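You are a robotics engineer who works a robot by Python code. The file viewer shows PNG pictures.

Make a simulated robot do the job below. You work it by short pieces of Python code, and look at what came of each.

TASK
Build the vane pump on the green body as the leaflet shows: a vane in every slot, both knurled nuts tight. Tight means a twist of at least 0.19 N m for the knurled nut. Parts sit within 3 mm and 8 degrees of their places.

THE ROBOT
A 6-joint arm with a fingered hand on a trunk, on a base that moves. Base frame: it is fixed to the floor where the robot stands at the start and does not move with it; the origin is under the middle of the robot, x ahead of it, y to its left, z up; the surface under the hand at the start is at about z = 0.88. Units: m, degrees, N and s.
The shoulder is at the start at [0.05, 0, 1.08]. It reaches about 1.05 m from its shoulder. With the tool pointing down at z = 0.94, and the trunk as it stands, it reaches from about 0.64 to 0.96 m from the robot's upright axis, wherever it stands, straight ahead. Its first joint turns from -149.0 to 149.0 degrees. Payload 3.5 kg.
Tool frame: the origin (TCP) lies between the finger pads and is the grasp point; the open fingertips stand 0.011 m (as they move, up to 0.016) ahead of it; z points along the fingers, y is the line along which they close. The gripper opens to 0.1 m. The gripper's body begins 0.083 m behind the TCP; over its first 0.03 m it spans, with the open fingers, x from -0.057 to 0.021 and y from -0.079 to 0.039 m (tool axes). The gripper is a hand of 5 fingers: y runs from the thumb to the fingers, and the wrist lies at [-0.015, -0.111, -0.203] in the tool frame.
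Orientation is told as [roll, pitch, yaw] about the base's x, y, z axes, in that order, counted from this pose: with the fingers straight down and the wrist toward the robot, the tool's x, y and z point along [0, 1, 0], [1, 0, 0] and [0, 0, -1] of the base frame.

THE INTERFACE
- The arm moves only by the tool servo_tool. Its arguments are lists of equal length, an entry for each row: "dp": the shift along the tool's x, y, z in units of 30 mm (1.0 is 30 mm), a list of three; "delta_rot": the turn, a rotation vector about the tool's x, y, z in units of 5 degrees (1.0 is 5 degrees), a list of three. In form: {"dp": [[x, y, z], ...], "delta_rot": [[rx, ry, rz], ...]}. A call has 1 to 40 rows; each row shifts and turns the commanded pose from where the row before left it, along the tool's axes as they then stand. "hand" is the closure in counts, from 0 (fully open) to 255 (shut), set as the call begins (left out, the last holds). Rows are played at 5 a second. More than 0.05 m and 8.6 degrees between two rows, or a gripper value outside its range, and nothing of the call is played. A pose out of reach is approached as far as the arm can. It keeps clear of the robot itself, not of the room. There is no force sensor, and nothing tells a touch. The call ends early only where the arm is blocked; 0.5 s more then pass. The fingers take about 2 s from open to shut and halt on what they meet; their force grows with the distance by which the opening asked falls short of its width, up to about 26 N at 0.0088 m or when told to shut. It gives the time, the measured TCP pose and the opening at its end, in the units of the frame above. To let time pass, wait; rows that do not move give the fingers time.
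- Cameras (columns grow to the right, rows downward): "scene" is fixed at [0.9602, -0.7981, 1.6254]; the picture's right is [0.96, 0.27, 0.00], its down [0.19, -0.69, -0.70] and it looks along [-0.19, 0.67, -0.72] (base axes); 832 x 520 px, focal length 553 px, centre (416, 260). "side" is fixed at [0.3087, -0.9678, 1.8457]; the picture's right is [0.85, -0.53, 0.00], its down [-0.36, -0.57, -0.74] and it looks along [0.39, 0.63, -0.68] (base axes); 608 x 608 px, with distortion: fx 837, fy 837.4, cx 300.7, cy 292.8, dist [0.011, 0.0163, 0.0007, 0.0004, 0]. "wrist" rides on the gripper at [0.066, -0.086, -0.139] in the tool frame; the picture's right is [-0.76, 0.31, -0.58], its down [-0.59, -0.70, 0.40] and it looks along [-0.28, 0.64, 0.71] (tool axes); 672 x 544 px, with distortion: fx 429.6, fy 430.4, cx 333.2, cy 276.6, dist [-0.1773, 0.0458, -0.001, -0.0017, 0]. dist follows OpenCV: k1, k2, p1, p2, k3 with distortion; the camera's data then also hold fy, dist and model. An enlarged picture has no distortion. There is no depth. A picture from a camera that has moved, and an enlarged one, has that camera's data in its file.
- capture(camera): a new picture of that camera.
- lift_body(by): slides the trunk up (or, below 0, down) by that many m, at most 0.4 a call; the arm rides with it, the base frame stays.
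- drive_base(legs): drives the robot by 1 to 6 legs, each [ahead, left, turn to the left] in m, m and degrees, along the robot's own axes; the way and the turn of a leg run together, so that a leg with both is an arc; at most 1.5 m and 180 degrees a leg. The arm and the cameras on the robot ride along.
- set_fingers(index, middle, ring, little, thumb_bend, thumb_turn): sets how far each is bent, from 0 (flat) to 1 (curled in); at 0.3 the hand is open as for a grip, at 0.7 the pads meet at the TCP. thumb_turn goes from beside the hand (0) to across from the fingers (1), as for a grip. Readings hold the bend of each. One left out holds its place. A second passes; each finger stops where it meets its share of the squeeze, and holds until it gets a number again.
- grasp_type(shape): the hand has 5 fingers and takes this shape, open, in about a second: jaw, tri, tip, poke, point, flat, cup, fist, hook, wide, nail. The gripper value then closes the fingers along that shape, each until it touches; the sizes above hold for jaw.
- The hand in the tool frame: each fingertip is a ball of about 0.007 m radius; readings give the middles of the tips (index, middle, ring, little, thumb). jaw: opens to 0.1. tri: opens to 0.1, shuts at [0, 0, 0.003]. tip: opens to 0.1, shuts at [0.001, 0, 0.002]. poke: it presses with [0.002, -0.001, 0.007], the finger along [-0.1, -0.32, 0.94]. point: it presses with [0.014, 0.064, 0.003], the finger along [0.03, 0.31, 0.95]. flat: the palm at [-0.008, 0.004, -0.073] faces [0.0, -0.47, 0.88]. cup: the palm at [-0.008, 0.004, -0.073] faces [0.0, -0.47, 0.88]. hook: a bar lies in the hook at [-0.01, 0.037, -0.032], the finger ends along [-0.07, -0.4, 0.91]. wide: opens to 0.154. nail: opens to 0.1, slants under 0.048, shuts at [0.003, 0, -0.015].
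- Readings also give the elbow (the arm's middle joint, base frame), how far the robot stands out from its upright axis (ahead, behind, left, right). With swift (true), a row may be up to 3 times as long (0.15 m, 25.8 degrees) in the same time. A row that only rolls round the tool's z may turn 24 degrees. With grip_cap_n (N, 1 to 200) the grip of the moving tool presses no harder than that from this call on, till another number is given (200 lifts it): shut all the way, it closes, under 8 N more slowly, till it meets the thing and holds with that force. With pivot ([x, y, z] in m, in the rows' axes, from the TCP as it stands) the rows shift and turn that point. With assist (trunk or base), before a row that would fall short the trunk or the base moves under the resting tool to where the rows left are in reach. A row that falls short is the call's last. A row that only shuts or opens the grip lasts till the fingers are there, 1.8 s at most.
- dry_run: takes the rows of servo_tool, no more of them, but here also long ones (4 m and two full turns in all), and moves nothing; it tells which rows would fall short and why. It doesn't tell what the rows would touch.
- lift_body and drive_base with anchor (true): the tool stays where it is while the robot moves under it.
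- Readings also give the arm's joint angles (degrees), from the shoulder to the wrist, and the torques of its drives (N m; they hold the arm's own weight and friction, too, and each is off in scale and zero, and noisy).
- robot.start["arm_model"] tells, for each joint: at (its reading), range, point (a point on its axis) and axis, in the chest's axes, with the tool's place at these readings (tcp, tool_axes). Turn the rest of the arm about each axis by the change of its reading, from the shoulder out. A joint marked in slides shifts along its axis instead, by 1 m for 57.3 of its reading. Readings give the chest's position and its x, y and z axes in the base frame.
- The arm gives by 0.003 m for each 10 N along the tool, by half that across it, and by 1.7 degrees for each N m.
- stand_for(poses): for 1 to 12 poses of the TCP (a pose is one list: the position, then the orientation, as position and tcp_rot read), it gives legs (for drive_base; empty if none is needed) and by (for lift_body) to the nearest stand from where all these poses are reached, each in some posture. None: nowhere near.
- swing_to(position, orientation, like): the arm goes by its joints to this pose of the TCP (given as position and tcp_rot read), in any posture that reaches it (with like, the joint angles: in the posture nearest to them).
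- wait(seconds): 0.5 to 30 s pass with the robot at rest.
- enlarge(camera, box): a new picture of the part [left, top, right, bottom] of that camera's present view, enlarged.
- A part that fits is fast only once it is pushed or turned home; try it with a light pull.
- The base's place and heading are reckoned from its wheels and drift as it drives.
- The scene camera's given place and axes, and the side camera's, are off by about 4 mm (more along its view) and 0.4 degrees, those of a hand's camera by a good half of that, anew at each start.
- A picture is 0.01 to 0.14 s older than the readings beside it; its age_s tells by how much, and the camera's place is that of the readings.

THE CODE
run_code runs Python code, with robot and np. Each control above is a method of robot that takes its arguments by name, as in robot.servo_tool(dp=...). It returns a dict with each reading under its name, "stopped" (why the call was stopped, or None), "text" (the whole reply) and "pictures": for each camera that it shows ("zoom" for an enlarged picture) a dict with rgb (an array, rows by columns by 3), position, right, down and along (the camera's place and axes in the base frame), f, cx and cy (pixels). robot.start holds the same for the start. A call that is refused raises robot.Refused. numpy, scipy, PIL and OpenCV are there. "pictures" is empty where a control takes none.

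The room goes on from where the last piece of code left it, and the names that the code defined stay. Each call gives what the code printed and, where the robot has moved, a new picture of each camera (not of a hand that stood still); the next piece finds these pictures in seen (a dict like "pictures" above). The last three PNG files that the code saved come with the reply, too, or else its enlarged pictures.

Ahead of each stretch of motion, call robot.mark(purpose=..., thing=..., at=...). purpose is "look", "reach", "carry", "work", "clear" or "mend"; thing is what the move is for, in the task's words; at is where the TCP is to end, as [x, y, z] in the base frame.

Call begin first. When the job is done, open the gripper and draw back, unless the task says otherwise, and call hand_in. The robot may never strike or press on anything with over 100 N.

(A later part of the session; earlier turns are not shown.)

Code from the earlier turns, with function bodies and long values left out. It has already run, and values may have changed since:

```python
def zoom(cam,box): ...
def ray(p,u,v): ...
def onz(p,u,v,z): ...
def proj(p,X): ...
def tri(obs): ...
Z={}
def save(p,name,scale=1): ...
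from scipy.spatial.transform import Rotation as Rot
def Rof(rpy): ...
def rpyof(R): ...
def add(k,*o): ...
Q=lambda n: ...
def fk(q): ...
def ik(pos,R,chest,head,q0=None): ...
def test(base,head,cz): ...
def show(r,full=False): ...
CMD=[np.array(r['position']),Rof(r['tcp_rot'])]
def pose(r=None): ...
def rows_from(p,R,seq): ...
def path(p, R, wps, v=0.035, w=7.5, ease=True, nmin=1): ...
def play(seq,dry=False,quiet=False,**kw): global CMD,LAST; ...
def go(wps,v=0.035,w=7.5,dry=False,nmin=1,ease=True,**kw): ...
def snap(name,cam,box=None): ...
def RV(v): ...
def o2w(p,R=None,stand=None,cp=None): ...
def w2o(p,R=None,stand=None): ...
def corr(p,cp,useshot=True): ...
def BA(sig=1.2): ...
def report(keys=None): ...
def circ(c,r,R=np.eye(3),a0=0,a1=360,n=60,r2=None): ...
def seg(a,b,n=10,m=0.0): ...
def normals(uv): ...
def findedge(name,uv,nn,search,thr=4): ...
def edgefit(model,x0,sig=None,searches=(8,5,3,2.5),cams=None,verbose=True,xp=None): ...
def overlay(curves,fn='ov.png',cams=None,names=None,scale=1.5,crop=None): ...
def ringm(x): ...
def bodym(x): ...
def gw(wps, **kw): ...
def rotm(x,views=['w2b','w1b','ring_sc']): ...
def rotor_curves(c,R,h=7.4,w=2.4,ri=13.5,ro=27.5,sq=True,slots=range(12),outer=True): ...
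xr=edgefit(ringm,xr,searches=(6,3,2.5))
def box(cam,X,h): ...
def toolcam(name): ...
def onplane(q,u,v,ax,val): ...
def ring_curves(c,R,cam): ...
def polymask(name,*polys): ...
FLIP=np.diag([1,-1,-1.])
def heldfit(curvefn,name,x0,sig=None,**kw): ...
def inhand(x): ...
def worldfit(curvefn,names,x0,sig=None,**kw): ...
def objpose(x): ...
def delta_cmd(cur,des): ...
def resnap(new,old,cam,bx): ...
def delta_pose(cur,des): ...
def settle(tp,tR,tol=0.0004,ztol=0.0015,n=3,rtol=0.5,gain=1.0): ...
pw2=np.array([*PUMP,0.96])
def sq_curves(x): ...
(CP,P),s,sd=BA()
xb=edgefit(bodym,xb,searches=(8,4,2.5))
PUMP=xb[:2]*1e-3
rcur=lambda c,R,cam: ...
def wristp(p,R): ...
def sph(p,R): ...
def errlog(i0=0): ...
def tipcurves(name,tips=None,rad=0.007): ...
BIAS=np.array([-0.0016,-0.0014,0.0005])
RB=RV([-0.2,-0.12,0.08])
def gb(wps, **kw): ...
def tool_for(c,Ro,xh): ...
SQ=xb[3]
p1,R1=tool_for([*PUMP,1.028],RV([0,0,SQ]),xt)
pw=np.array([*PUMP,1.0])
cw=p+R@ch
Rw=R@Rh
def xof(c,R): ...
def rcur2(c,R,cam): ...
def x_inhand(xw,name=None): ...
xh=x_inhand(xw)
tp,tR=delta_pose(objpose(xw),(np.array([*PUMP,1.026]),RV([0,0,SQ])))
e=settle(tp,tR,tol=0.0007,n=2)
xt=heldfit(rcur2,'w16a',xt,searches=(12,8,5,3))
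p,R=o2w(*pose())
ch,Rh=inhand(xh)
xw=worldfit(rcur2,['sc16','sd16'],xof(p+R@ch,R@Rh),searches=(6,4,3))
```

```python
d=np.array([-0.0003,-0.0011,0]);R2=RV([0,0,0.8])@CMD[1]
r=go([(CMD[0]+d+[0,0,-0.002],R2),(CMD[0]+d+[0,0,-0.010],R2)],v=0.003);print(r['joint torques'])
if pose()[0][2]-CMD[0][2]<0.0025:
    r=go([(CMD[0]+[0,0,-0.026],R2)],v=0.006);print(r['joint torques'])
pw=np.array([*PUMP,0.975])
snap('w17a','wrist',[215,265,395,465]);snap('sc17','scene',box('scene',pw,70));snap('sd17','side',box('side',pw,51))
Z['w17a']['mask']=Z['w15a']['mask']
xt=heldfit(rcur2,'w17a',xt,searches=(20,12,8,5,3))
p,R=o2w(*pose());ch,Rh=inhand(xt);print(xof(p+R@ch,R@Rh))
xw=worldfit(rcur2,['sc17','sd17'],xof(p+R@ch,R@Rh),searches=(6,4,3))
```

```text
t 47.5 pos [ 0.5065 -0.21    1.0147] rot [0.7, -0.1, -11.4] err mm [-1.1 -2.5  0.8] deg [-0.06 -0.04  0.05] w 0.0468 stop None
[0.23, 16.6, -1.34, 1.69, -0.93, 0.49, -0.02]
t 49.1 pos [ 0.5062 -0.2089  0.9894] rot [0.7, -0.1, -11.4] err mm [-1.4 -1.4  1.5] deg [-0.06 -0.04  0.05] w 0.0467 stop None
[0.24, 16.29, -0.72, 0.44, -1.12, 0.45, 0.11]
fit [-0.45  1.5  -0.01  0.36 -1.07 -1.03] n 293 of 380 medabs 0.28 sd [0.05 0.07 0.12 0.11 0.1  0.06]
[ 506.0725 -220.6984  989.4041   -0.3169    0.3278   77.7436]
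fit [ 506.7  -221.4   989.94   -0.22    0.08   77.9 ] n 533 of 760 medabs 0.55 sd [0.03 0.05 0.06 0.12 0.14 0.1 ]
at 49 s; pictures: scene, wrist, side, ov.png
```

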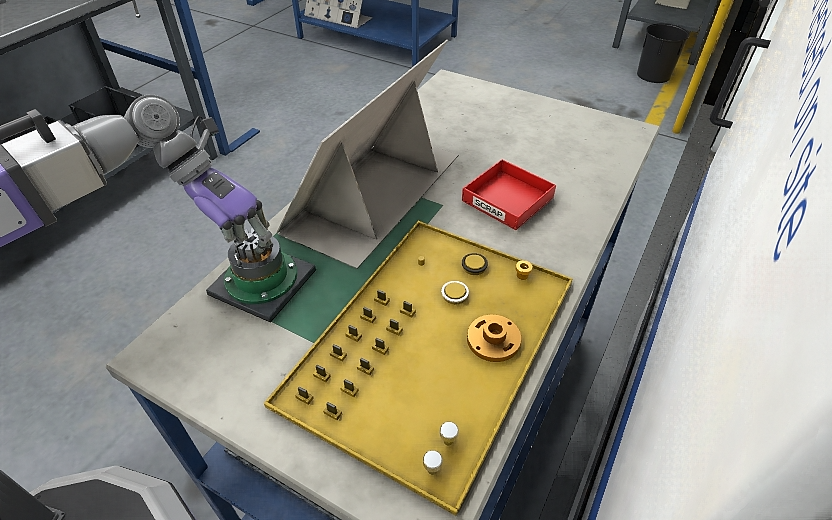

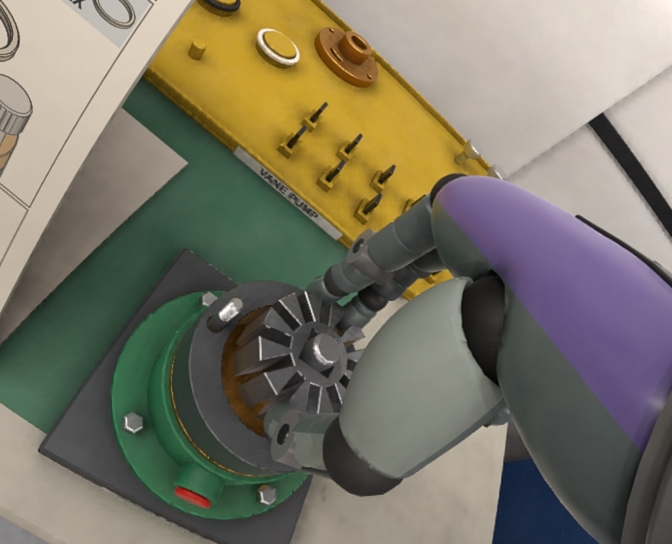

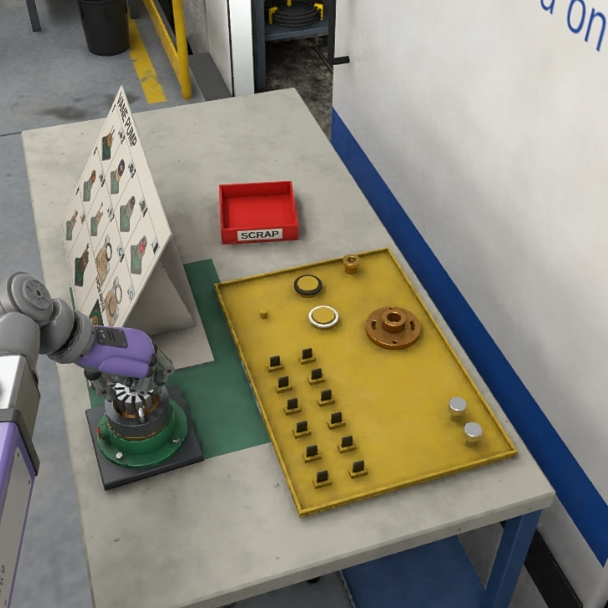

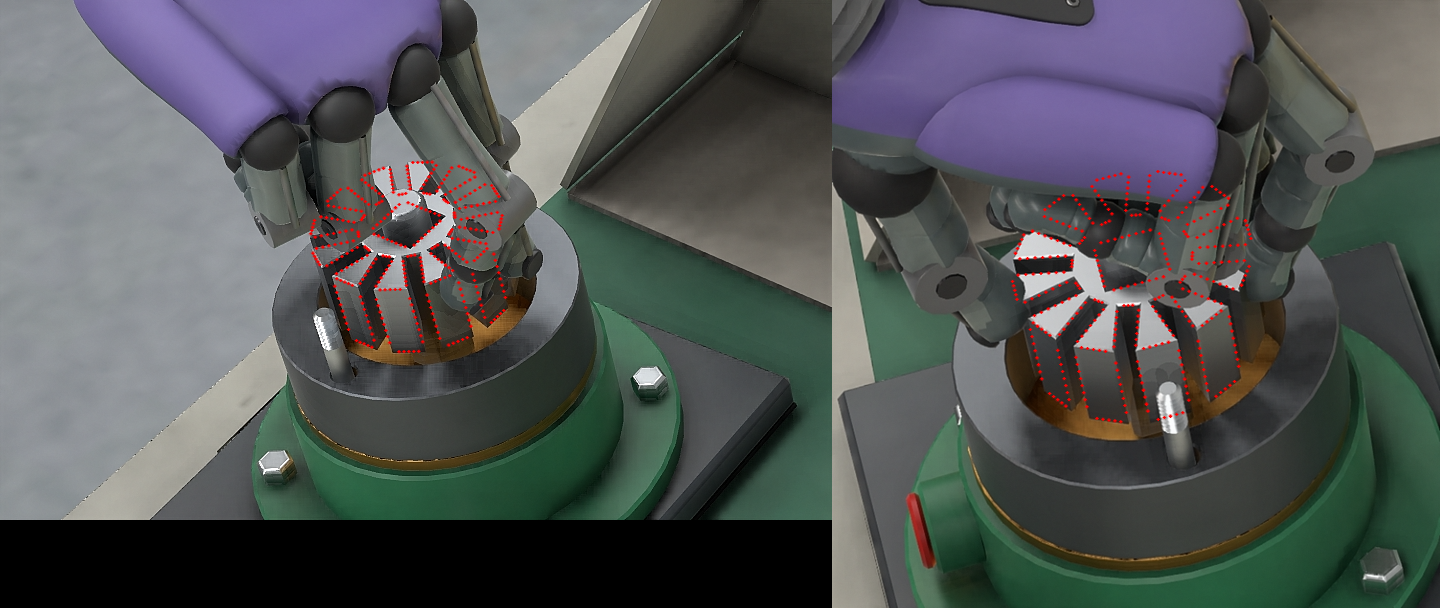

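```python
for n in Z:
    if Z[n]['cam']=='wrist' and n.endswith('a'):
        q=toolcam(n);print(n,np.round(q['position']*1e3,2),q['along'],q['right'])
R2=RV([0,0,1.2])@CMD[1];d=np.array([-0.0003,0.0004,0])
r=go([(CMD[0]+d+[0,0,-0.003],R2),(CMD[0]+d+[0,0,-0.0145],R2)],v=0.003);print(r['joint torques'],r['fingertips'])
snap('w18a','wrist',[215,265,395,465]);snap('sc18','scene',box('scene',pw,70));snap('sd18','side',box('side',pw,51))
xw=worldfit(rcur,['sc18','sd18'],[*PUMP*1e3,pose()[0][2]*1e3+0.5,0,0,SQ],searches=(6,4,3))
```

```text
w0a [  62.83  -84.91 -138.31] [-0.2846  0.6416  0.7123] [-0.7554  0.3074 -0.5787]
w1a [  62.69  -85.19 -137.62] [-0.2848  0.6435  0.7105] [-0.7539  0.3074 -0.5806]
w2a [  61.78  -85.1  -137.33] [-0.2841  0.6431  0.7112] [-0.7547  0.3075 -0.5795]
w3a [  61.27  -83.54 -139.4 ] [-0.2849  0.6406  0.713 ] [-0.7548  0.3086 -0.5789]
w4a [  62.52  -85.37 -139.29] [-0.283   0.6442  0.7105] [-0.7561  0.3059 -0.5786]
w5a [  61.89  -85.63 -138.91] [-0.2845  0.6427  0.7114] [-0.7563  0.3055 -0.5785]
w6a [  62.32  -86.39 -138.13] [-0.2851  0.6437  0.7102] [-0.7563  0.3041 -0.5793]
w7a [  62.7   -84.36 -138.44] [-0.2853  0.6418  0.7118] [-0.7555  0.3064 -0.5791]
w8a [  62.73  -84.76 -138.75] [-0.2864  0.6416  0.7115] [-0.7561  0.3047 -0.5791]
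w9a [  62.77  -84.48 -137.51] [-0.2856  0.6419  0.7116] [-0.7568  0.3045 -0.5784]
w10a [  61.14  -86.17 -138.52] [-0.2825  0.6433  0.7116] [-0.7567  0.3065 -0.5775]
w11a [  64.1   -85.26 -138.53] [-0.2823  0.6421  0.7127] [-0.7552  0.3094 -0.5779]
w12a [  63.64  -87.87 -136.09] [-0.2832  0.642   0.7125] [-0.7547  0.3092 -0.5786]
w13a [  63.4   -87.87 -136.2 ] [-0.2819  0.6418  0.7131] [-0.7555  0.3096 -0.5774]
w14a [  63.27  -84.95 -136.57] [-0.282   0.6415  0.7135] [-0.755   0.3105 -0.5775]
w15a [  62.82  -85.72 -138.52] [-0.2861  0.644   0.7095] [-0.7561  0.3031 -0.58  ]
w16a [  62.78  -84.89 -137.84] [-0.2844  0.6432  0.711 ] [-0.7566  0.3049 -0.5784]
w17a [  62.45  -84.94 -136.76] [-0.2861  0.6423  0.7111] [-0.756   0.3047 -0.5794]
t 50.8 pos [ 0.5053 -0.2098  0.9739] rot [0.6, -0.2, -10.2] err mm [-2.  -2.7  0.5] deg [-0.17 -0.12  0.05] w 0.0461 stop None
[0.05, 15.8, -1.16, -2.71, -1.07, -0.12, -0.06] [[0.0091, 0.0321, 0.0054], [-0.0078, 0.0281, 0.0041], [-0.0229, -0.0191, -0.0558], [-0.0321, -0.0172, -0.0635], [-0.0003, -0.0278, 0.0016]]
fit [ 506.2  -221.23  975.82    0.56    0.02   80.21] n 370 of 592 medabs 0.68 sd [0.04 0.07 0.07 0.15 0.2  0.12]
at 51 s; pictures: scene, wrist, side, ov.png
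```

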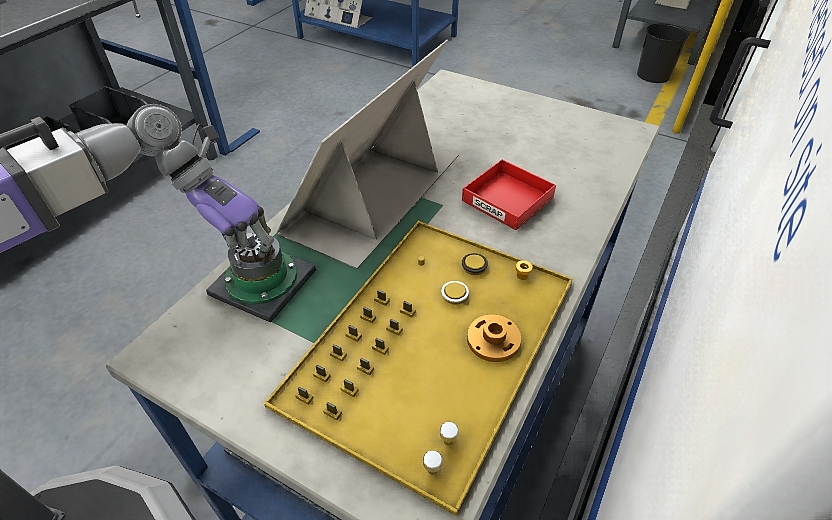

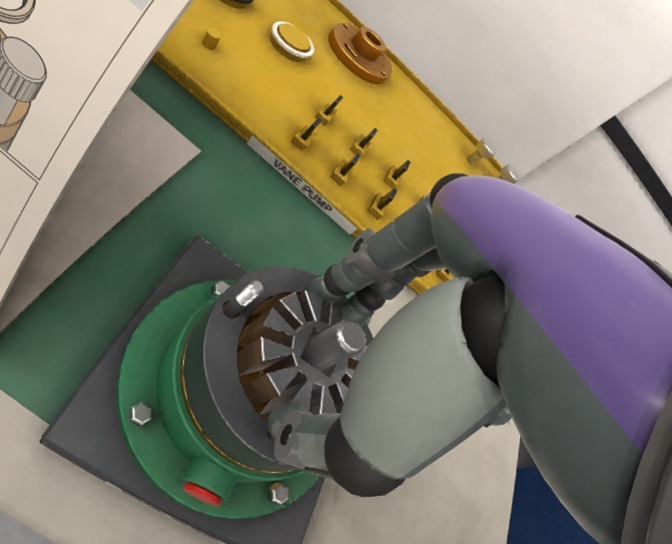

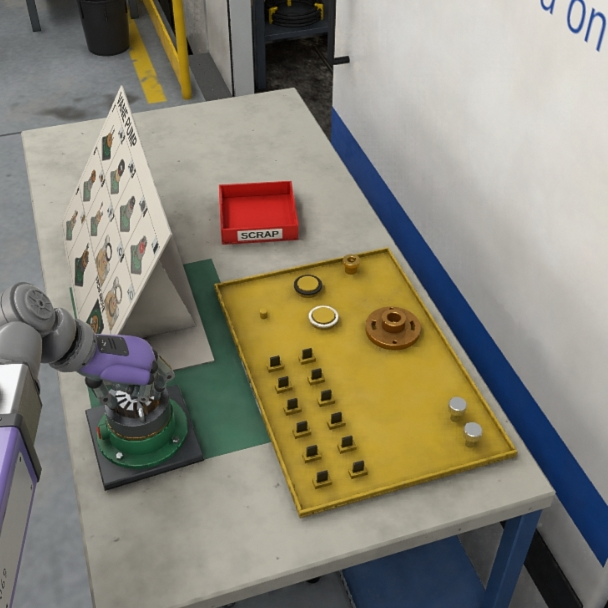

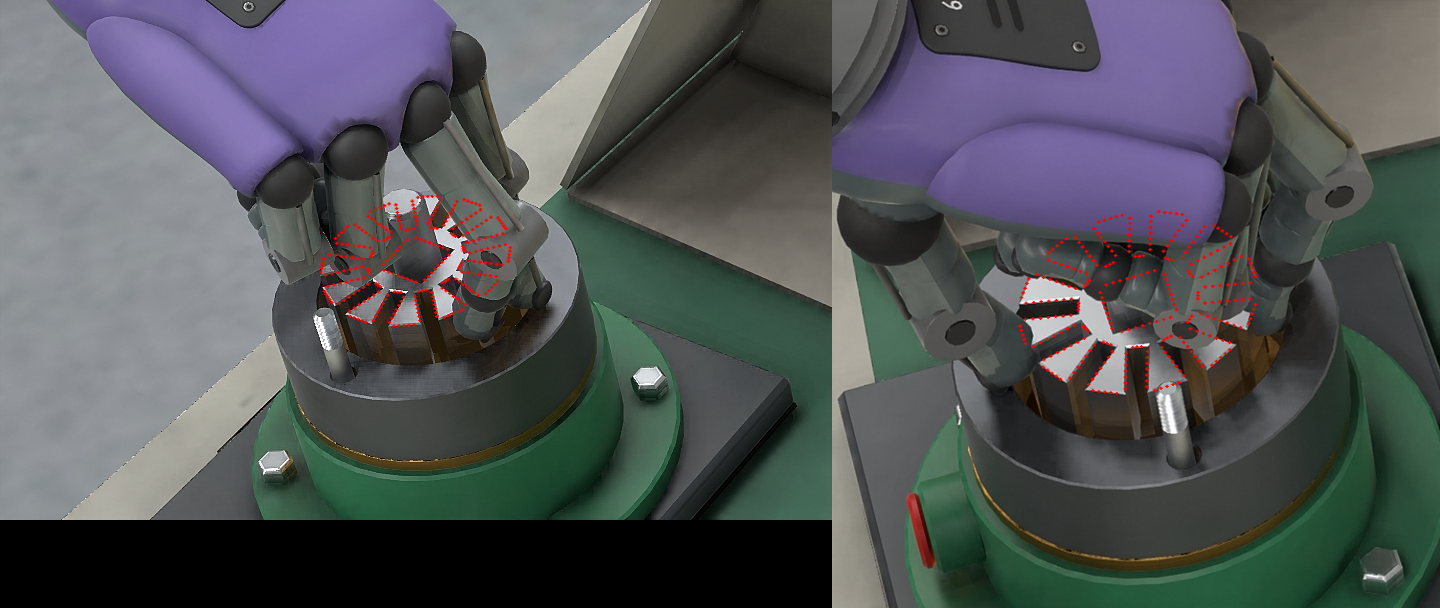

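```python
robot.mark(purpose='clear',thing='rotor',at=[0.53,-0.22,1.04])
r=go([(CMD[0],CMD[1])],hand=85)
r=gb([([*PUMP,1.005],-10),([PUMP[0]+0.012,PUMP[1]-0.012,1.04],0)],v=0.02)
snap('w19a','wrist',[120,300,310,480]);snap('sc19','scene',box('scene',pw2,70));snap('sd19','side',box('side',pw2,51))
xrot=worldfit(rcur,['sc19','sd19'],[*PUMP*1e3,961.5,0,0,SQ],searches=(8,6,4,3))
```

```text
t 52.7 pos [ 0.5056 -0.2098  0.974 ] rot [0.6, -0.2, -10.2] err mm [-1.7 -2.7  0.6] deg [-0.17 -0.12  0.05] w 0.071 stop None
t 54.3 pos [ 0.5202 -0.221   1.0398] rot [-0.1, 0.0, -0.2] err mm [-0.9 -0.8  0.3] deg [-0.3  -0.12  0.06] w 0.0656 stop None
fit [ 506.06 -221.12  962.57    0.02    0.08   78.66] n 519 of 592 medabs 0.37 sd [0.02 0.05 0.05 0.1  0.13 0.08]
at 54 s; pictures: scene, wrist, side, ov.png
```

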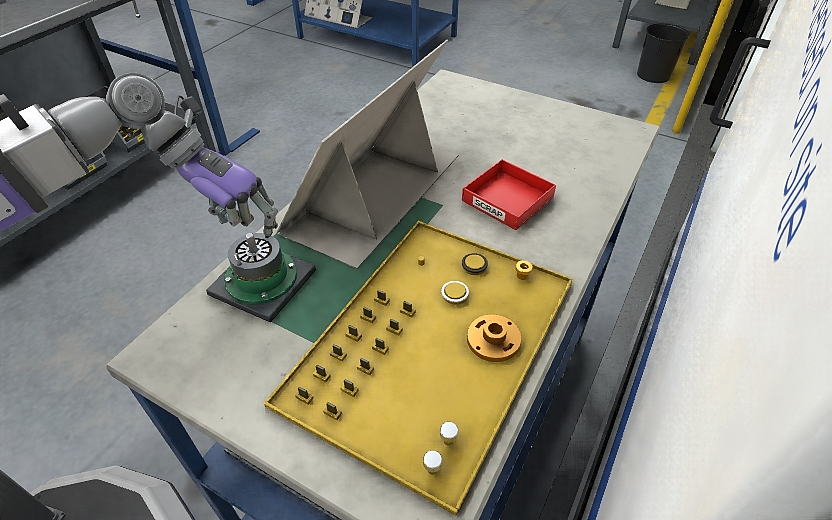

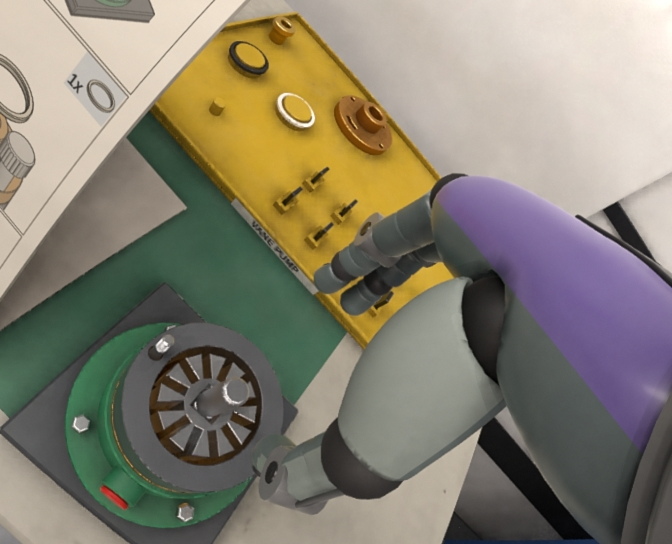

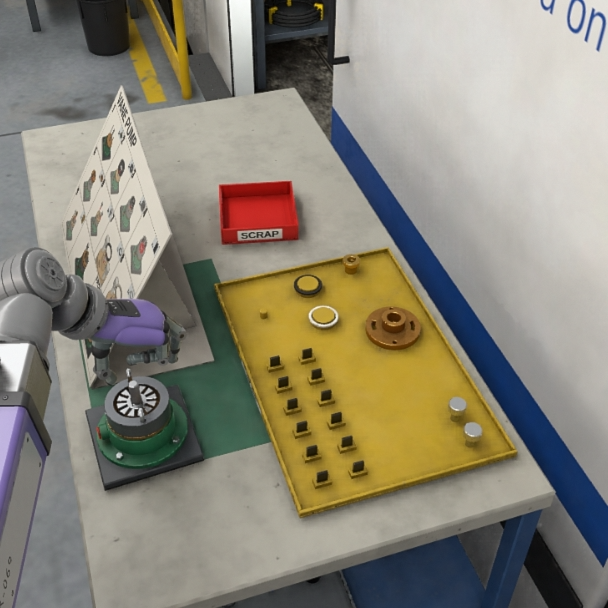

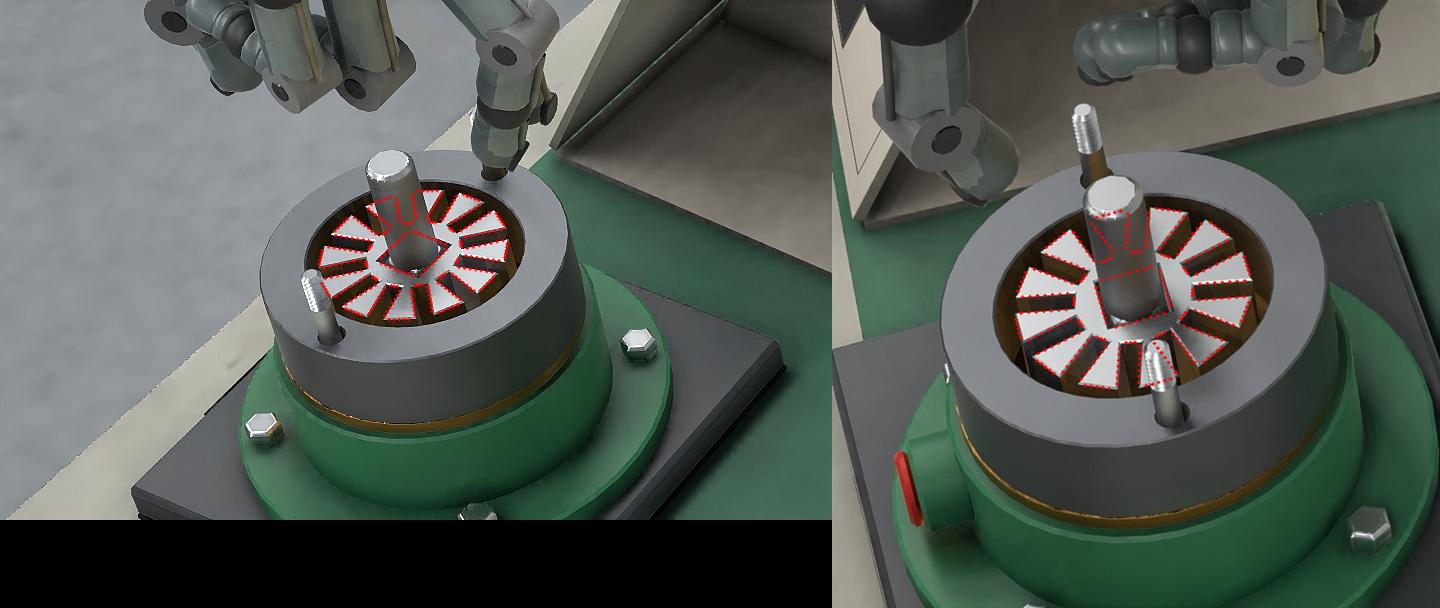

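```python
def box_edges(c,R,hx,hy,z0,z1,cam,n=8,m=0.12,top=True,bottom=False,vert=True,zv=None):
    # visible edges of a box (mm), origin c at its top centre
    d=R.T@(cam['position']-c);T=lambda p:c+np.array(p,float)*1e-3@R.T;o=[]
    cs=[(hx,-hy),(hx,hy),(-hx,hy),(-hx,-hy)];ns=[(1,0),(0,1),(-1,0),(0,-1)]
    vis=[(np.dot(ns[k],d[:2]*1e3-np.array(cs[k]))>0) for k in range(4)]
    for k in range(4):
        a,b=cs[k],cs[(k+1)%4];nn=n if k%2 else max(3,n//2)
        if top: o.append(T(seg([*a,z1],[*b,z1],nn,m if k%2 else .25)))
        if bottom and vis[k]: o.append(T(seg([*a,z0],[*b,z0],nn,m if k%2 else .25)))
        if vert and (vis[k] or vis[k-1]): o.append(T(seg([*a,z0 if zv is None else zv],[*a,z1],n,m)))
    return o
def vm(x,ids=(9,10,11),views=('w1c','van_sd','van_sc')):
    o=[]
    for n in views:
        cam=QC[n]
        for i in ids:
            c=P['v%d'%i]+[0,0,x[7]*1e-3];R=RV([0,0,x[0]])
            o+=[(n,cv) for cv in box_edges(c,R,x[1],x[2],-x[3],0,cam)]
            o+=[(n,cv) for cv in box_edges(c,R,x[4],x[5],-x[6],-x[3],cam,bottom=True)]
    return o
QC={n:Q(n) for n in('w1c','van_sd','van_sc')}
xv=edgefit(vm,[-13.9,7,1.9,18,12,5.5,25.5,0],searches=(6,4,3));overlay(vm(xv),'vov.png',scale=1)
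snap('vz','side',[265,420,366,500])
print([np.round(P['v%d'%i]*1e3,1).tolist() for i in range(12)])
```

```text
fit [-13.36   7.6    1.75  17.58  11.88   6.38  17.71  -2.39] n 891 of 972 medabs 0.80 sd [0.16 0.03 0.03 0.13 0.02 0.03 0.15 0.08]
[[730.2, -209.4, 912.8], [719.9, -252.1, 912.9], [709.6, -294.5, 912.9], [699.1, -337.1, 912.9], [688.6, -379.7, 912.9], [677.9, -422.4, 912.9], [780.8, -221.7, 912.8], [770.4, -264.1, 912.8], [759.8, -307.2, 912.9], [749.4, -349.8, 912.9], [739.0, -392.3, 912.9], [728.6, -434.8, 912.9]]
at 54 s; pictures: none, as the robot has not moved
```

```python
overlay(vm(xv),'ov.png',scale=1.4,names=['w1c','van_sd'])
snap('vz2','scene',[285,355,425,443])
```

```text
at 54 s; pictures: ov.png
```

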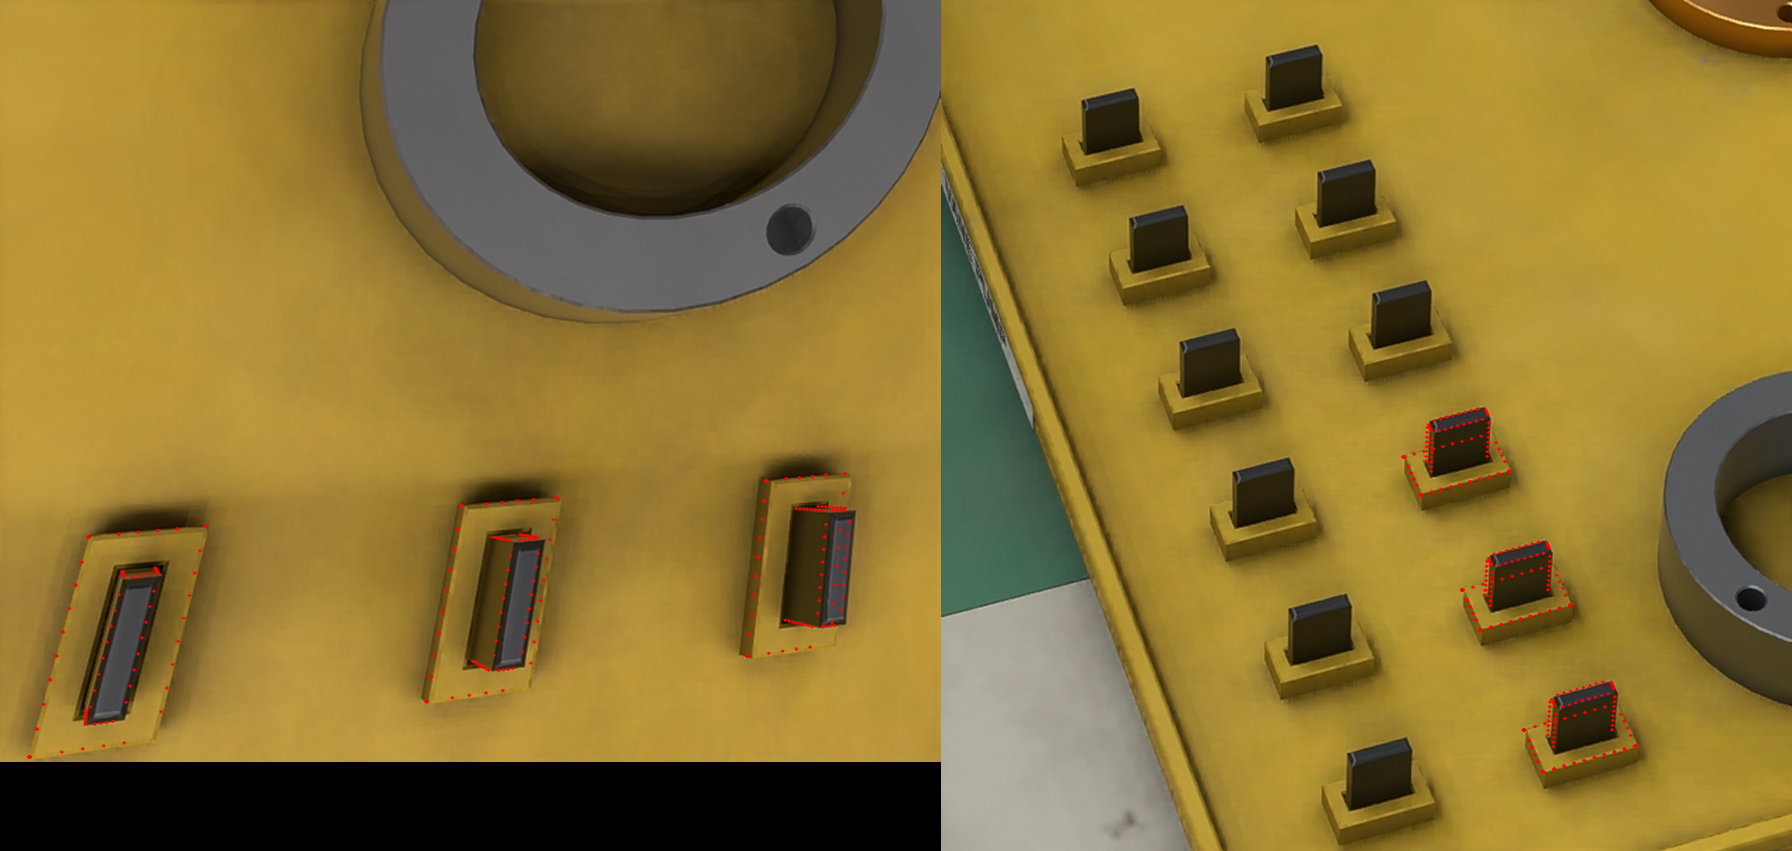

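```python
QC.update({n:Q(n) for n in('vz','vz2')})
vm2=lambda x:vm(x,views=('w1c','vz','vz2'))
xv=edgefit(vm2,[-13.7,7.6,1.75,20,11.9,6.0,26.5,0],searches=(4,3,2.5));overlay(vm2(xv),'ov.png',scale=1.2,names=['vz2','vz'])
xr=edgefit(ringm,xr,searches=(8,3,2.5))
```

```text
fit [-13.59   7.39   2.06  19.06  11.74   6.44  26.75  -0.89] n 800 of 972 medabs 0.89 sd [0.13 0.02 0.02 0.12 0.02 0.02 0.14 0.1 ]
fit [ 814.05 -422.77  911.15   17.46   43.68   30.09   31.81   37.43    3.65   25.31] n 657 of 660 medabs 0.61 sd [0.02 0.02 0.05 0.07 0.02 0.04 0.04 0.05 0.03 0.14]
at 54 s; pictures: ov.png
```

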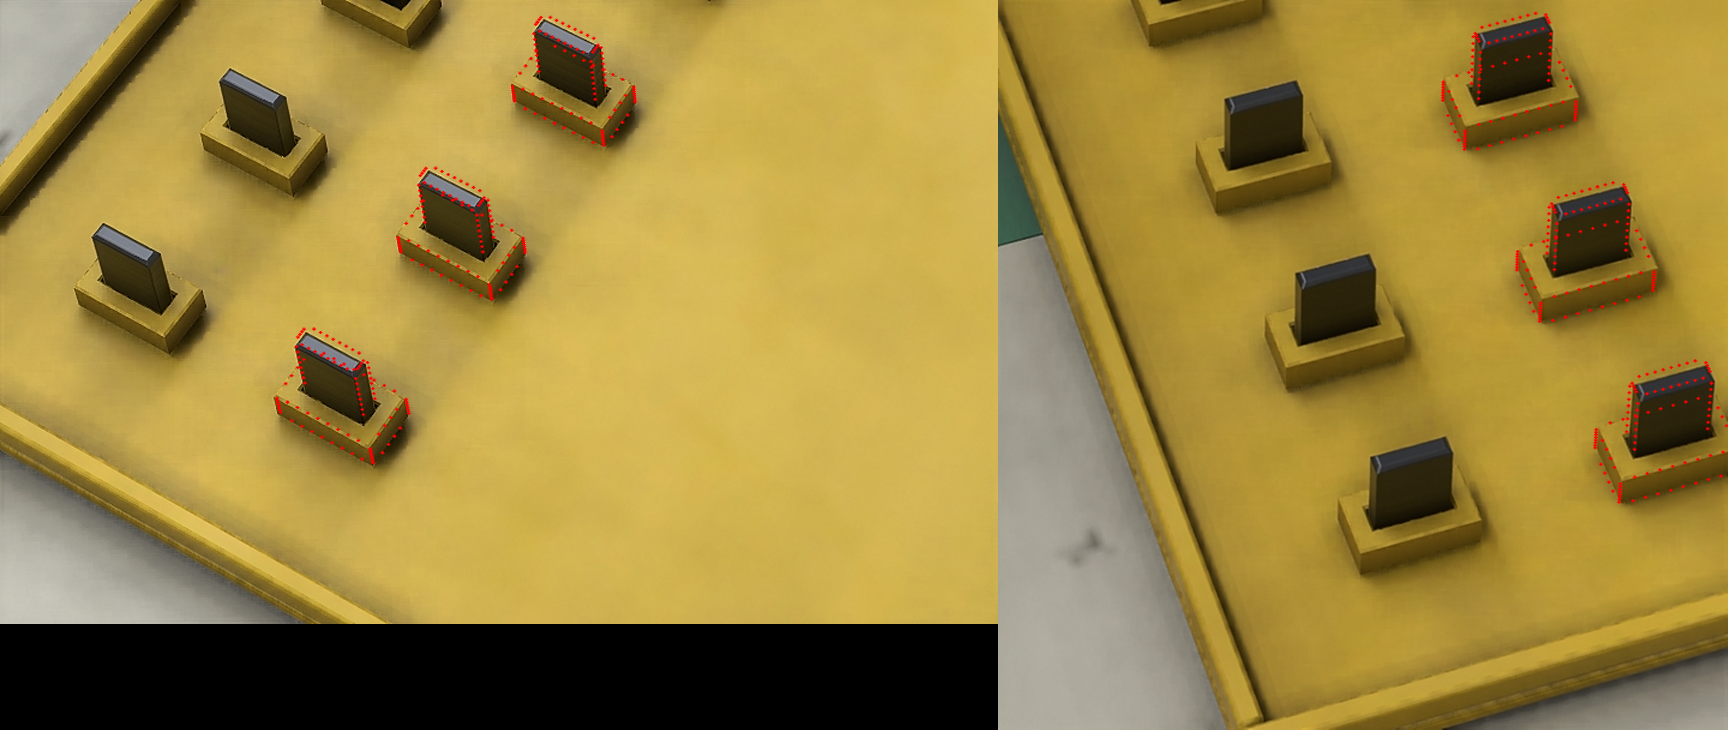

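```python
shots={}
for n in Z:
    if Z[n]['cam']=='wrist' and 'cmd' in Z[n]: shots.setdefault(Z[n]['shot'],n)
tc=[toolcam(n) for n in shots.values()]
EP=np.mean([q['position'] for q in tc],0);ER=Rot.from_matrix([np.stack([q['right'],q['down'],q['along']],1) for q in tc]).mean().as_matrix()
print(EP,ER)
def hand_from_cam(n,useshot=False):
    q=corr(Z[n],CP,useshot);Rc=np.stack([q['right'],q['down'],q['along']],1);R=Rc@ER.T
    return q['position']-R@EP,R
for s_,n in shots.items():
    pc,Rc=o2w(*Z[n]['cmd']);pr,Rr=o2w(*Z[n]['tcp']);pk,Rk=hand_from_cam(n)
    print(n,np.round(pc,3),'read-cmd',np.round((pr-pc)*1e3,1),np.round(np.degrees(Rot.from_matrix(Rr@Rc.T).as_rotvec()),2),'cam-cmd',np.round((pk-pc)*1e3,1),np.round(np.degrees(Rot.from_matrix(Rk@Rc.T).as_rotvec()),2))
```

```text
[ 0.0627 -0.0854 -0.1379] [[-0.7557 -0.59   -0.2844]
 [ 0.3065 -0.7024  0.6424]
 [-0.5788  0.3983  0.7116]]
w1a [ 0.799 -0.45   1.06 ] read-cmd [-1.3 -0.1 -0.2] [-0.13 -0.15  0.2 ] cam-cmd [-1.1 -0.4 -0.2] [-0.25 -0.11  0.3 ]
w2 [ 0.817 -0.42   0.925] read-cmd [0.1 0.3 2.1] [-0.22 -0.03  0.05] cam-cmd [-0.4 -0.6  1.6] [-0.27 -0.    0.14]
w3a [ 0.815 -0.421  0.9  ] read-cmd [ 0.8 -0.9  3.4] [-0.33 -0.23 -0.  ] cam-cmd [ 0.4 -3.   4.8] [-0.24 -0.08  0.03]
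w4a [ 0.815 -0.421  0.95 ] read-cmd [-1.3 -1.2 -2.5] [-0.2   0.11  0.1 ] cam-cmd [-1.1 -1.4 -0.9] [-0.26 -0.02  0.15]
w5a [ 0.509 -0.221  1.01 ] read-cmd [-2.2 -0.   0.2] [ 0.02 -0.2   0.2 ] cam-cmd [-2.3 -0.8  1.3] [ 0.06 -0.23  0.15]
w6a [ 0.509 -0.219  1.007] read-cmd [-1.4 -1.5  1. ] [-0.06 -0.09 -0.04] cam-cmd [-2.2 -2.   1.4] [-0.03 -0.22 -0.12]
w7a [ 0.509 -0.217  0.997] read-cmd [-1.7 -1.4 -0.8] [-0.07 -0.03  0.32] cam-cmd [-0.8 -1.4 -0.2] [-0.11 -0.    0.28]
w8a [ 0.509 -0.217  0.956] read-cmd [-2.4 -1.2  1. ] [-0.07 -0.03  0.32] cam-cmd [-1.9 -1.4  1.9] [-0.1  -0.03  0.17]
w9a [ 0.516 -0.226  1.035] read-cmd [-0.9 -1.8  0.9] [-0.31  0.07 -0.01] cam-cmd [-0.1 -1.7  0.5] [-0.27  0.05 -0.15]
w10a [ 0.936 -0.374  0.93 ] read-cmd [-0.5 -1.  -0.7] [-0.18 -0.13  0.11] cam-cmd [-1.6 -1.7 -0.1] [-0.1  -0.23  0.15]
w11a [ 0.858 -0.346  0.932] read-cmd [-1.2 -4.9  2.4] [-0.28 -0.31  0.03] cam-cmd [-0.3 -3.3  2.9] [-0.21 -0.25  0.18]
w12a [ 0.861 -0.344  0.911] read-cmd [-2.  -2.7  0. ] [-0.23 -0.22  0.03] cam-cmd [-3.8 -0.5 -1.9] [-0.21 -0.13  0.16]
w13a [ 0.861 -0.344  0.911] read-cmd [-2.  -2.6 -0.5] [-0.32 -0.17  0.03] cam-cmd [-3.8 -0.4 -2.4] [-0.21 -0.1   0.18]
w14a [ 0.861 -0.344  0.956] read-cmd [-2.5 -1.2  0.8] [-0.23 -0.22  0.03] cam-cmd [-1.8 -0.4 -0.7] [-0.13 -0.1   0.21]
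w15a [ 0.506 -0.22   1.028] read-cmd [-1.5 -1.4  0.6] [-0.02 -0.11  0.22] cam-cmd [-1.6 -1.6  1.6] [-0.07 -0.28  0.09]
w16a [ 0.506 -0.217  1.024] read-cmd [-2.  -1.1  0.7] [ 0.04 -0.06  0.25] cam-cmd [-1.4 -1.1  0.7] [ 0.08 -0.15  0.19]
w17a [ 0.506 -0.219  0.988] read-cmd [-1.3 -1.4  1.5] [-0.06 -0.04  0.05] cam-cmd [-1.1 -1.9  0.5] [-0.09 -0.07 -0.07]
w18a [ 0.506 -0.218  0.973] read-cmd [-1.9 -2.7  0.5] [-0.17 -0.12  0.05] cam-cmd [-0.5 -1.7 -0.9] [-0.12 -0.05 -0.05]
w19a [ 0.52  -0.231  1.039] read-cmd [-0.9 -0.8  0.3] [-0.3  -0.12  0.06] cam-cmd [-1.  -1.3  0.9] [-0.39 -0.1  -0.02]
at 54 s; pictures: none, as the robot has not moved
```

```python
BIAS=np.array([-0.0014,-0.0014,0.0007]);RB=RV([-0.15,-0.11,0.1])
_oldtoolcam=toolcam
def toolcam(name):
    if Z[name]['cam']!='wrist':
        q=corr(Z[name],CP);p,R=HW(Z[name]['cmd']);q['position']=R.T@(q['position']-p)
        for k in('right','down','along'): q[k]=R.T@q[k]
        return q
    q=dict(Z[name]);q['position']=EP;q['right'],q['down'],q['along']=ER.T;return q
def HW(cmd=None):
    cmd=cmd or CMD
    return o2w(cmd[0]+BIAS,RB@cmd[1])
def wcam(name,H=None):
    p,R=H or HW(Z[name]['cmd']);q=dict(Z[name]);q['position']=p+R@EP;q['right'],q['down'],q['along']=(R@ER).T;return q
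VA=-13.7
VP=[]
for i in range(12):
    def m(x):
        c=np.r_[x[:2],x[2]]*1e-3;R=RV([0,0,VA]);o=[]
        for n in('van_sd','van_sc'):
            o+=[(n,cv) for cv in box_edges(c,R,11.8,6.3,-25.3,-18.2,QC[n],bottom=True)]
            o+=[(n,cv) for cv in box_edges(c,R,7.5,1.8,-16,0,QC[n])]
        return o
    VP.append(edgefit(m,np.r_[P['v%d'%i][:2]*1e3,911.2],sig=[3,3,.15],searches=(4,3,2),verbose=False)*1e-3)
VP=np.array(VP);print(np.round(VP*1e3,1))
from scipy.spatial import ConvexHull
LV=np.array([[0.474,-0.095,0.882],[0.577,0.319,0.882],[0.6208,-0.135,1.146],[0.7234,0.276,1.146],[0.648,-0.139,0.882],[0.751,0.274,0.882]])
from scipy.optimize import nnls
def dleaf(p):
    w,_=nnls(np.vstack([LV.T,1e3*np.ones(6)]),np.r_[p,1e3]);return np.linalg.norm(LV.T@w-p)
SPH=[([0.066,-0.086,-0.139],.035),([-0.015,-0.111,-0.203],.06),([-0.015,-0.07,-0.15],.05),([-0.015,-0.01,-0.10],.045),([-0.015,0.025,-0.07],.04),([0,0.035,-0.02],.025),([0,-0.04,-0.04],.025),([0,0,0],.015)]
def clearance(seq):
    best=(9,None)
    for k,(p,R) in enumerate(seq):
        p,R=o2w(p,R)
        for j,(c,rad) in enumerate(SPH):
            d=dleaf(p+R@c)-rad
            if d<best[0]: best=(d,(k,j))
    return best
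def plan(wps,v=0.04,w=7.5,**kw):
    o=[]
    for a,b in wps:
        p,R=w2o(a,Rof([0,0,b]) if np.isscalar(b) else b);o.append((p-BIAS,RB.T@R))
    return path(CMD[0],CMD[1],o,v,w,**kw)
def gb(wps,v=0.04,w=7.5,nmin=1,ease=True,dry=False,**kw):
    seq=plan(wps,v,w,nmin=nmin,ease=ease);cl=clearance(seq)
    if cl[0]<0.012: raise RuntimeError('near leaflet %s'%(cl,))
    return play(seq,dry=dry,**kw)
for th in(-26.3,3.7,33.7,63.7,93.7,123.7):
    for sg in(1,-1):
        R=Rof([0,0,th]);p=np.array([*PUMP,0.975])+sg*0.0217*R[:,0]
        q,ok=ik(*w2o(p,R),np.array([0.0872,-0.6774,1.171]),-1.09);print(th,sg,np.round(q,1),ok,clearance([w2o(p,R)]))
```

```text
[[ 730.4 -209.5  911.1]
 [ 720.  -252.2  911.2]
 [ 709.6 -295.   911.2]
 [ 699.1 -337.7  911.3]
 [ 688.7 -380.5  911.3]
 [ 678.3 -423.2  911.3]
 [ 780.9 -221.9  911.1]
 [ 770.5 -264.6  911.1]
 [ 760.  -307.4  911.2]
 [ 749.6 -350.1  911.2]
 [ 739.1 -392.9  911.3]
 [ 728.7 -435.6  911.2]]
-26.3 1 [-63.5  90.6   0.    6.5 -37.  -89.8  88.7] True (np.float64(0.06851581376895599), (0, 6))
-26.3 -1 [-63.4  90.6   0.    4.  -37.  -89.8  88.6] True (np.float64(0.10184734658137504), (0, 0))
3.7 1 [-62.1  90.6   0.    3.2 -32.3 -71.7  62.6] True (np.float64(0.056350027699656295), (0, 5))
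3.7 -1 [-59.4  90.7   0.    1.2 -31.5 -70.4  60.2] True (np.float64(0.09764899038620872), (0, 5))
33.7 1 [-57.5  90.7   0.    1.  -16.2 -57.1  27.6] True (np.float64(0.04723721015612376), (0, 5))
33.7 -1 [-52.7  90.7   0.    0.1 -13.1 -55.9  22.1] True (np.float64(0.07633710364078661), (0, 5))
63.7 1 [-50.9  90.7   0.    0.5  10.1 -55.  -16.9] True (np.float64(0.05053714673084125), (0, 5))
63.7 -1 [-46.   90.7   0.    1.2  13.4 -55.9 -22.6] True (np.float64(0.05547851891414821), (0, 4))
93.7 1 [-45.1  90.7   0.    2.1  29.7 -67.6 -55.4] True (np.float64(0.059127041415555574), (0, 4))
93.7 -1 [-42.1  90.6   0.    4.   30.7 -69.1 -58.1] True (np.float64(0.03729671469435993), (0, 4))
123.7 1 [-42.2  90.6   0.    5.   36.7 -85.9 -83.5] True (np.float64(0.0714422012301674), (0, 4))
123.7 -1 [-41.7  90.6   0.    7.5  36.8 -86.2 -84. ] True (np.float64(0.03198059535289805), (0, 4))
at 54 s; pictures: none, as the robot has not moved
```

```python
TV=VA+90;RVn=Rof([0,0,TV])
robot.mark(purpose='reach',thing='vane 1',at=w2o(VP[0]).tolist())
r=robot.grasp_type(shape='tip');LAST=r;print(r['bend'],r['fingertips'])
c=VP[0]-RVn@[0.001,0,0]
r=gb([([0.60,-0.26,1.03],25),([c[0]-0.01,c[1]-0.01,0.97],TV),([c[0],c[1],0.932],TV)],hand=212)
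print(r['bend'],r['fingertips'])
snap('w20a','wrist',[215,290,385,450]);snap('sc20','scene',box('scene',c+[0,0,0.02],70))
```

```text
[0.3, 0.87, 0.93, 0.96, 0.3, 0.98] [[0.0007, 0.0552, -0.0002], [-0.0096, -0.0084, -0.0259], [-0.0229, -0.0168, -0.0407], [-0.033, -0.0158, -0.0494], [-0.0005, -0.0583, 0.0031]]
t 58.8 pos [ 0.7348 -0.1997  0.9323] rot [0.3, 0.1, 75.9] err mm [ 0.5 -1.8  1. ] deg [-0.17  0.21 -0.12] w 0.0163 stop None
[0.62, 0.91, 0.93, 0.96, 0.63, 1.0] [[0.0011, 0.0159, 0.003], [-0.0087, -0.0118, -0.0319], [-0.0239, -0.0159, -0.0409], [-0.033, -0.0158, -0.0494], [-0.0002, -0.0159, 0.0025]]
at 59 s; pictures: scene, wrist, side, 139_zoom.png, 140_zoom.png
```

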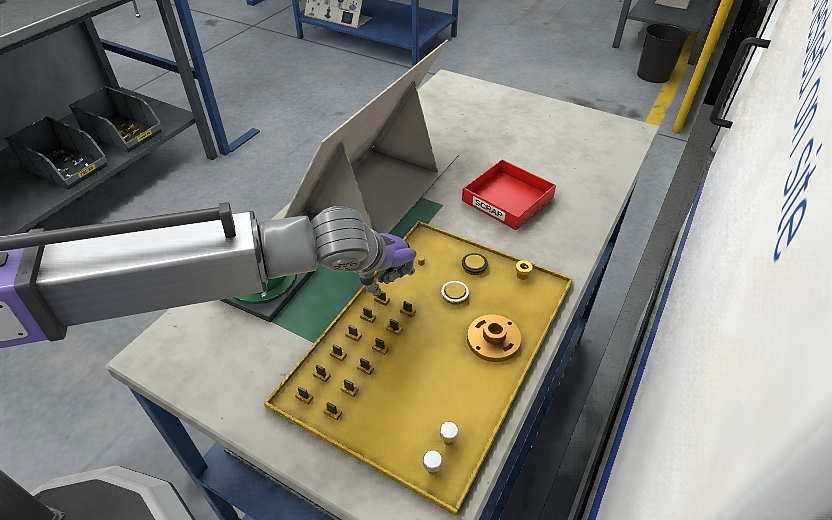

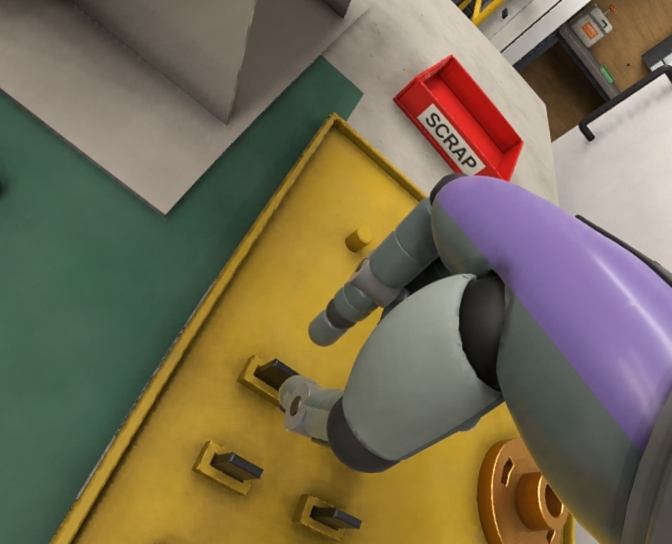

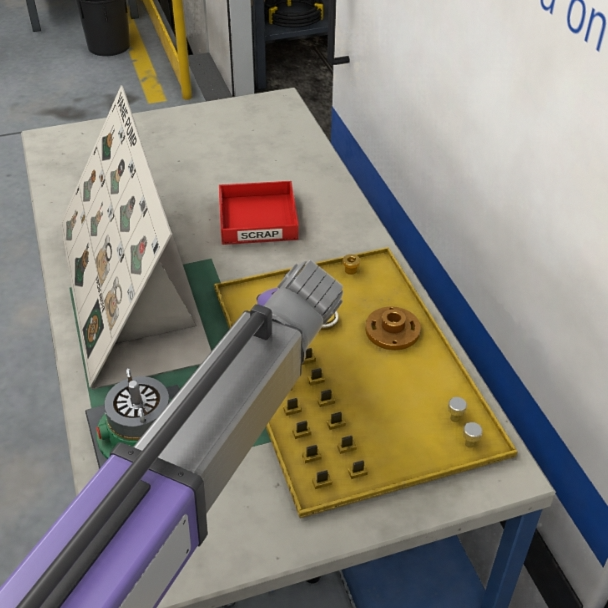

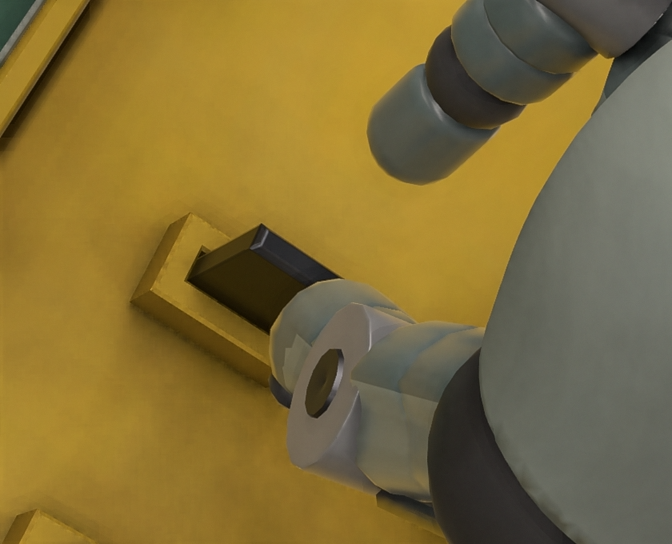

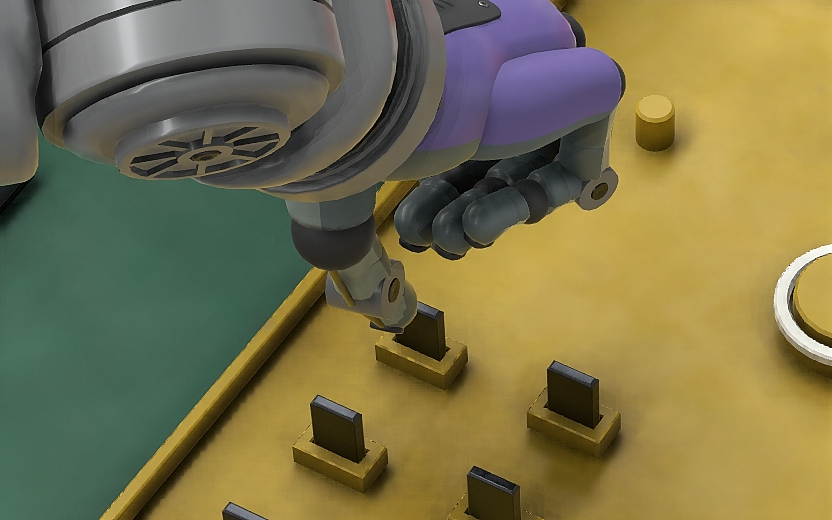

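```python
snap('w20b','wrist',[172,420,285,511]);snap('w20c','wrist',[272,460,385,544]);snap('w20d','wrist',[222,330,335,421])
H=HW()
def m(x,draw=False):
    o=[]
    for n,i in(('w20b',1),('w20c',7),('w20d',0)):
        c=VP[i]+x[:3]*1e-3;R=RV([0,0,VA]);cam=cams[n]
        o+=[(n,cv) for cv in box_edges(c,R,x[3],x[4],-x[5]-7,-x[5],cam,bottom=True,n=14)]
        o+=[(n,cv) for cv in box_edges(c,R,x[6],x[7],-16,0,cam,n=14)]
    return o
cams={n:wcam(n) for n in('w20b','w20c','w20d')}
overlay(m(np.array([0,0,0,11.8,6.3,18.2,7.5,1.8])),'ov.png',cams=cams,names=['w20b','w20c'],scale=1.4)
```

```text
at 59 s; pictures: ov.png
```

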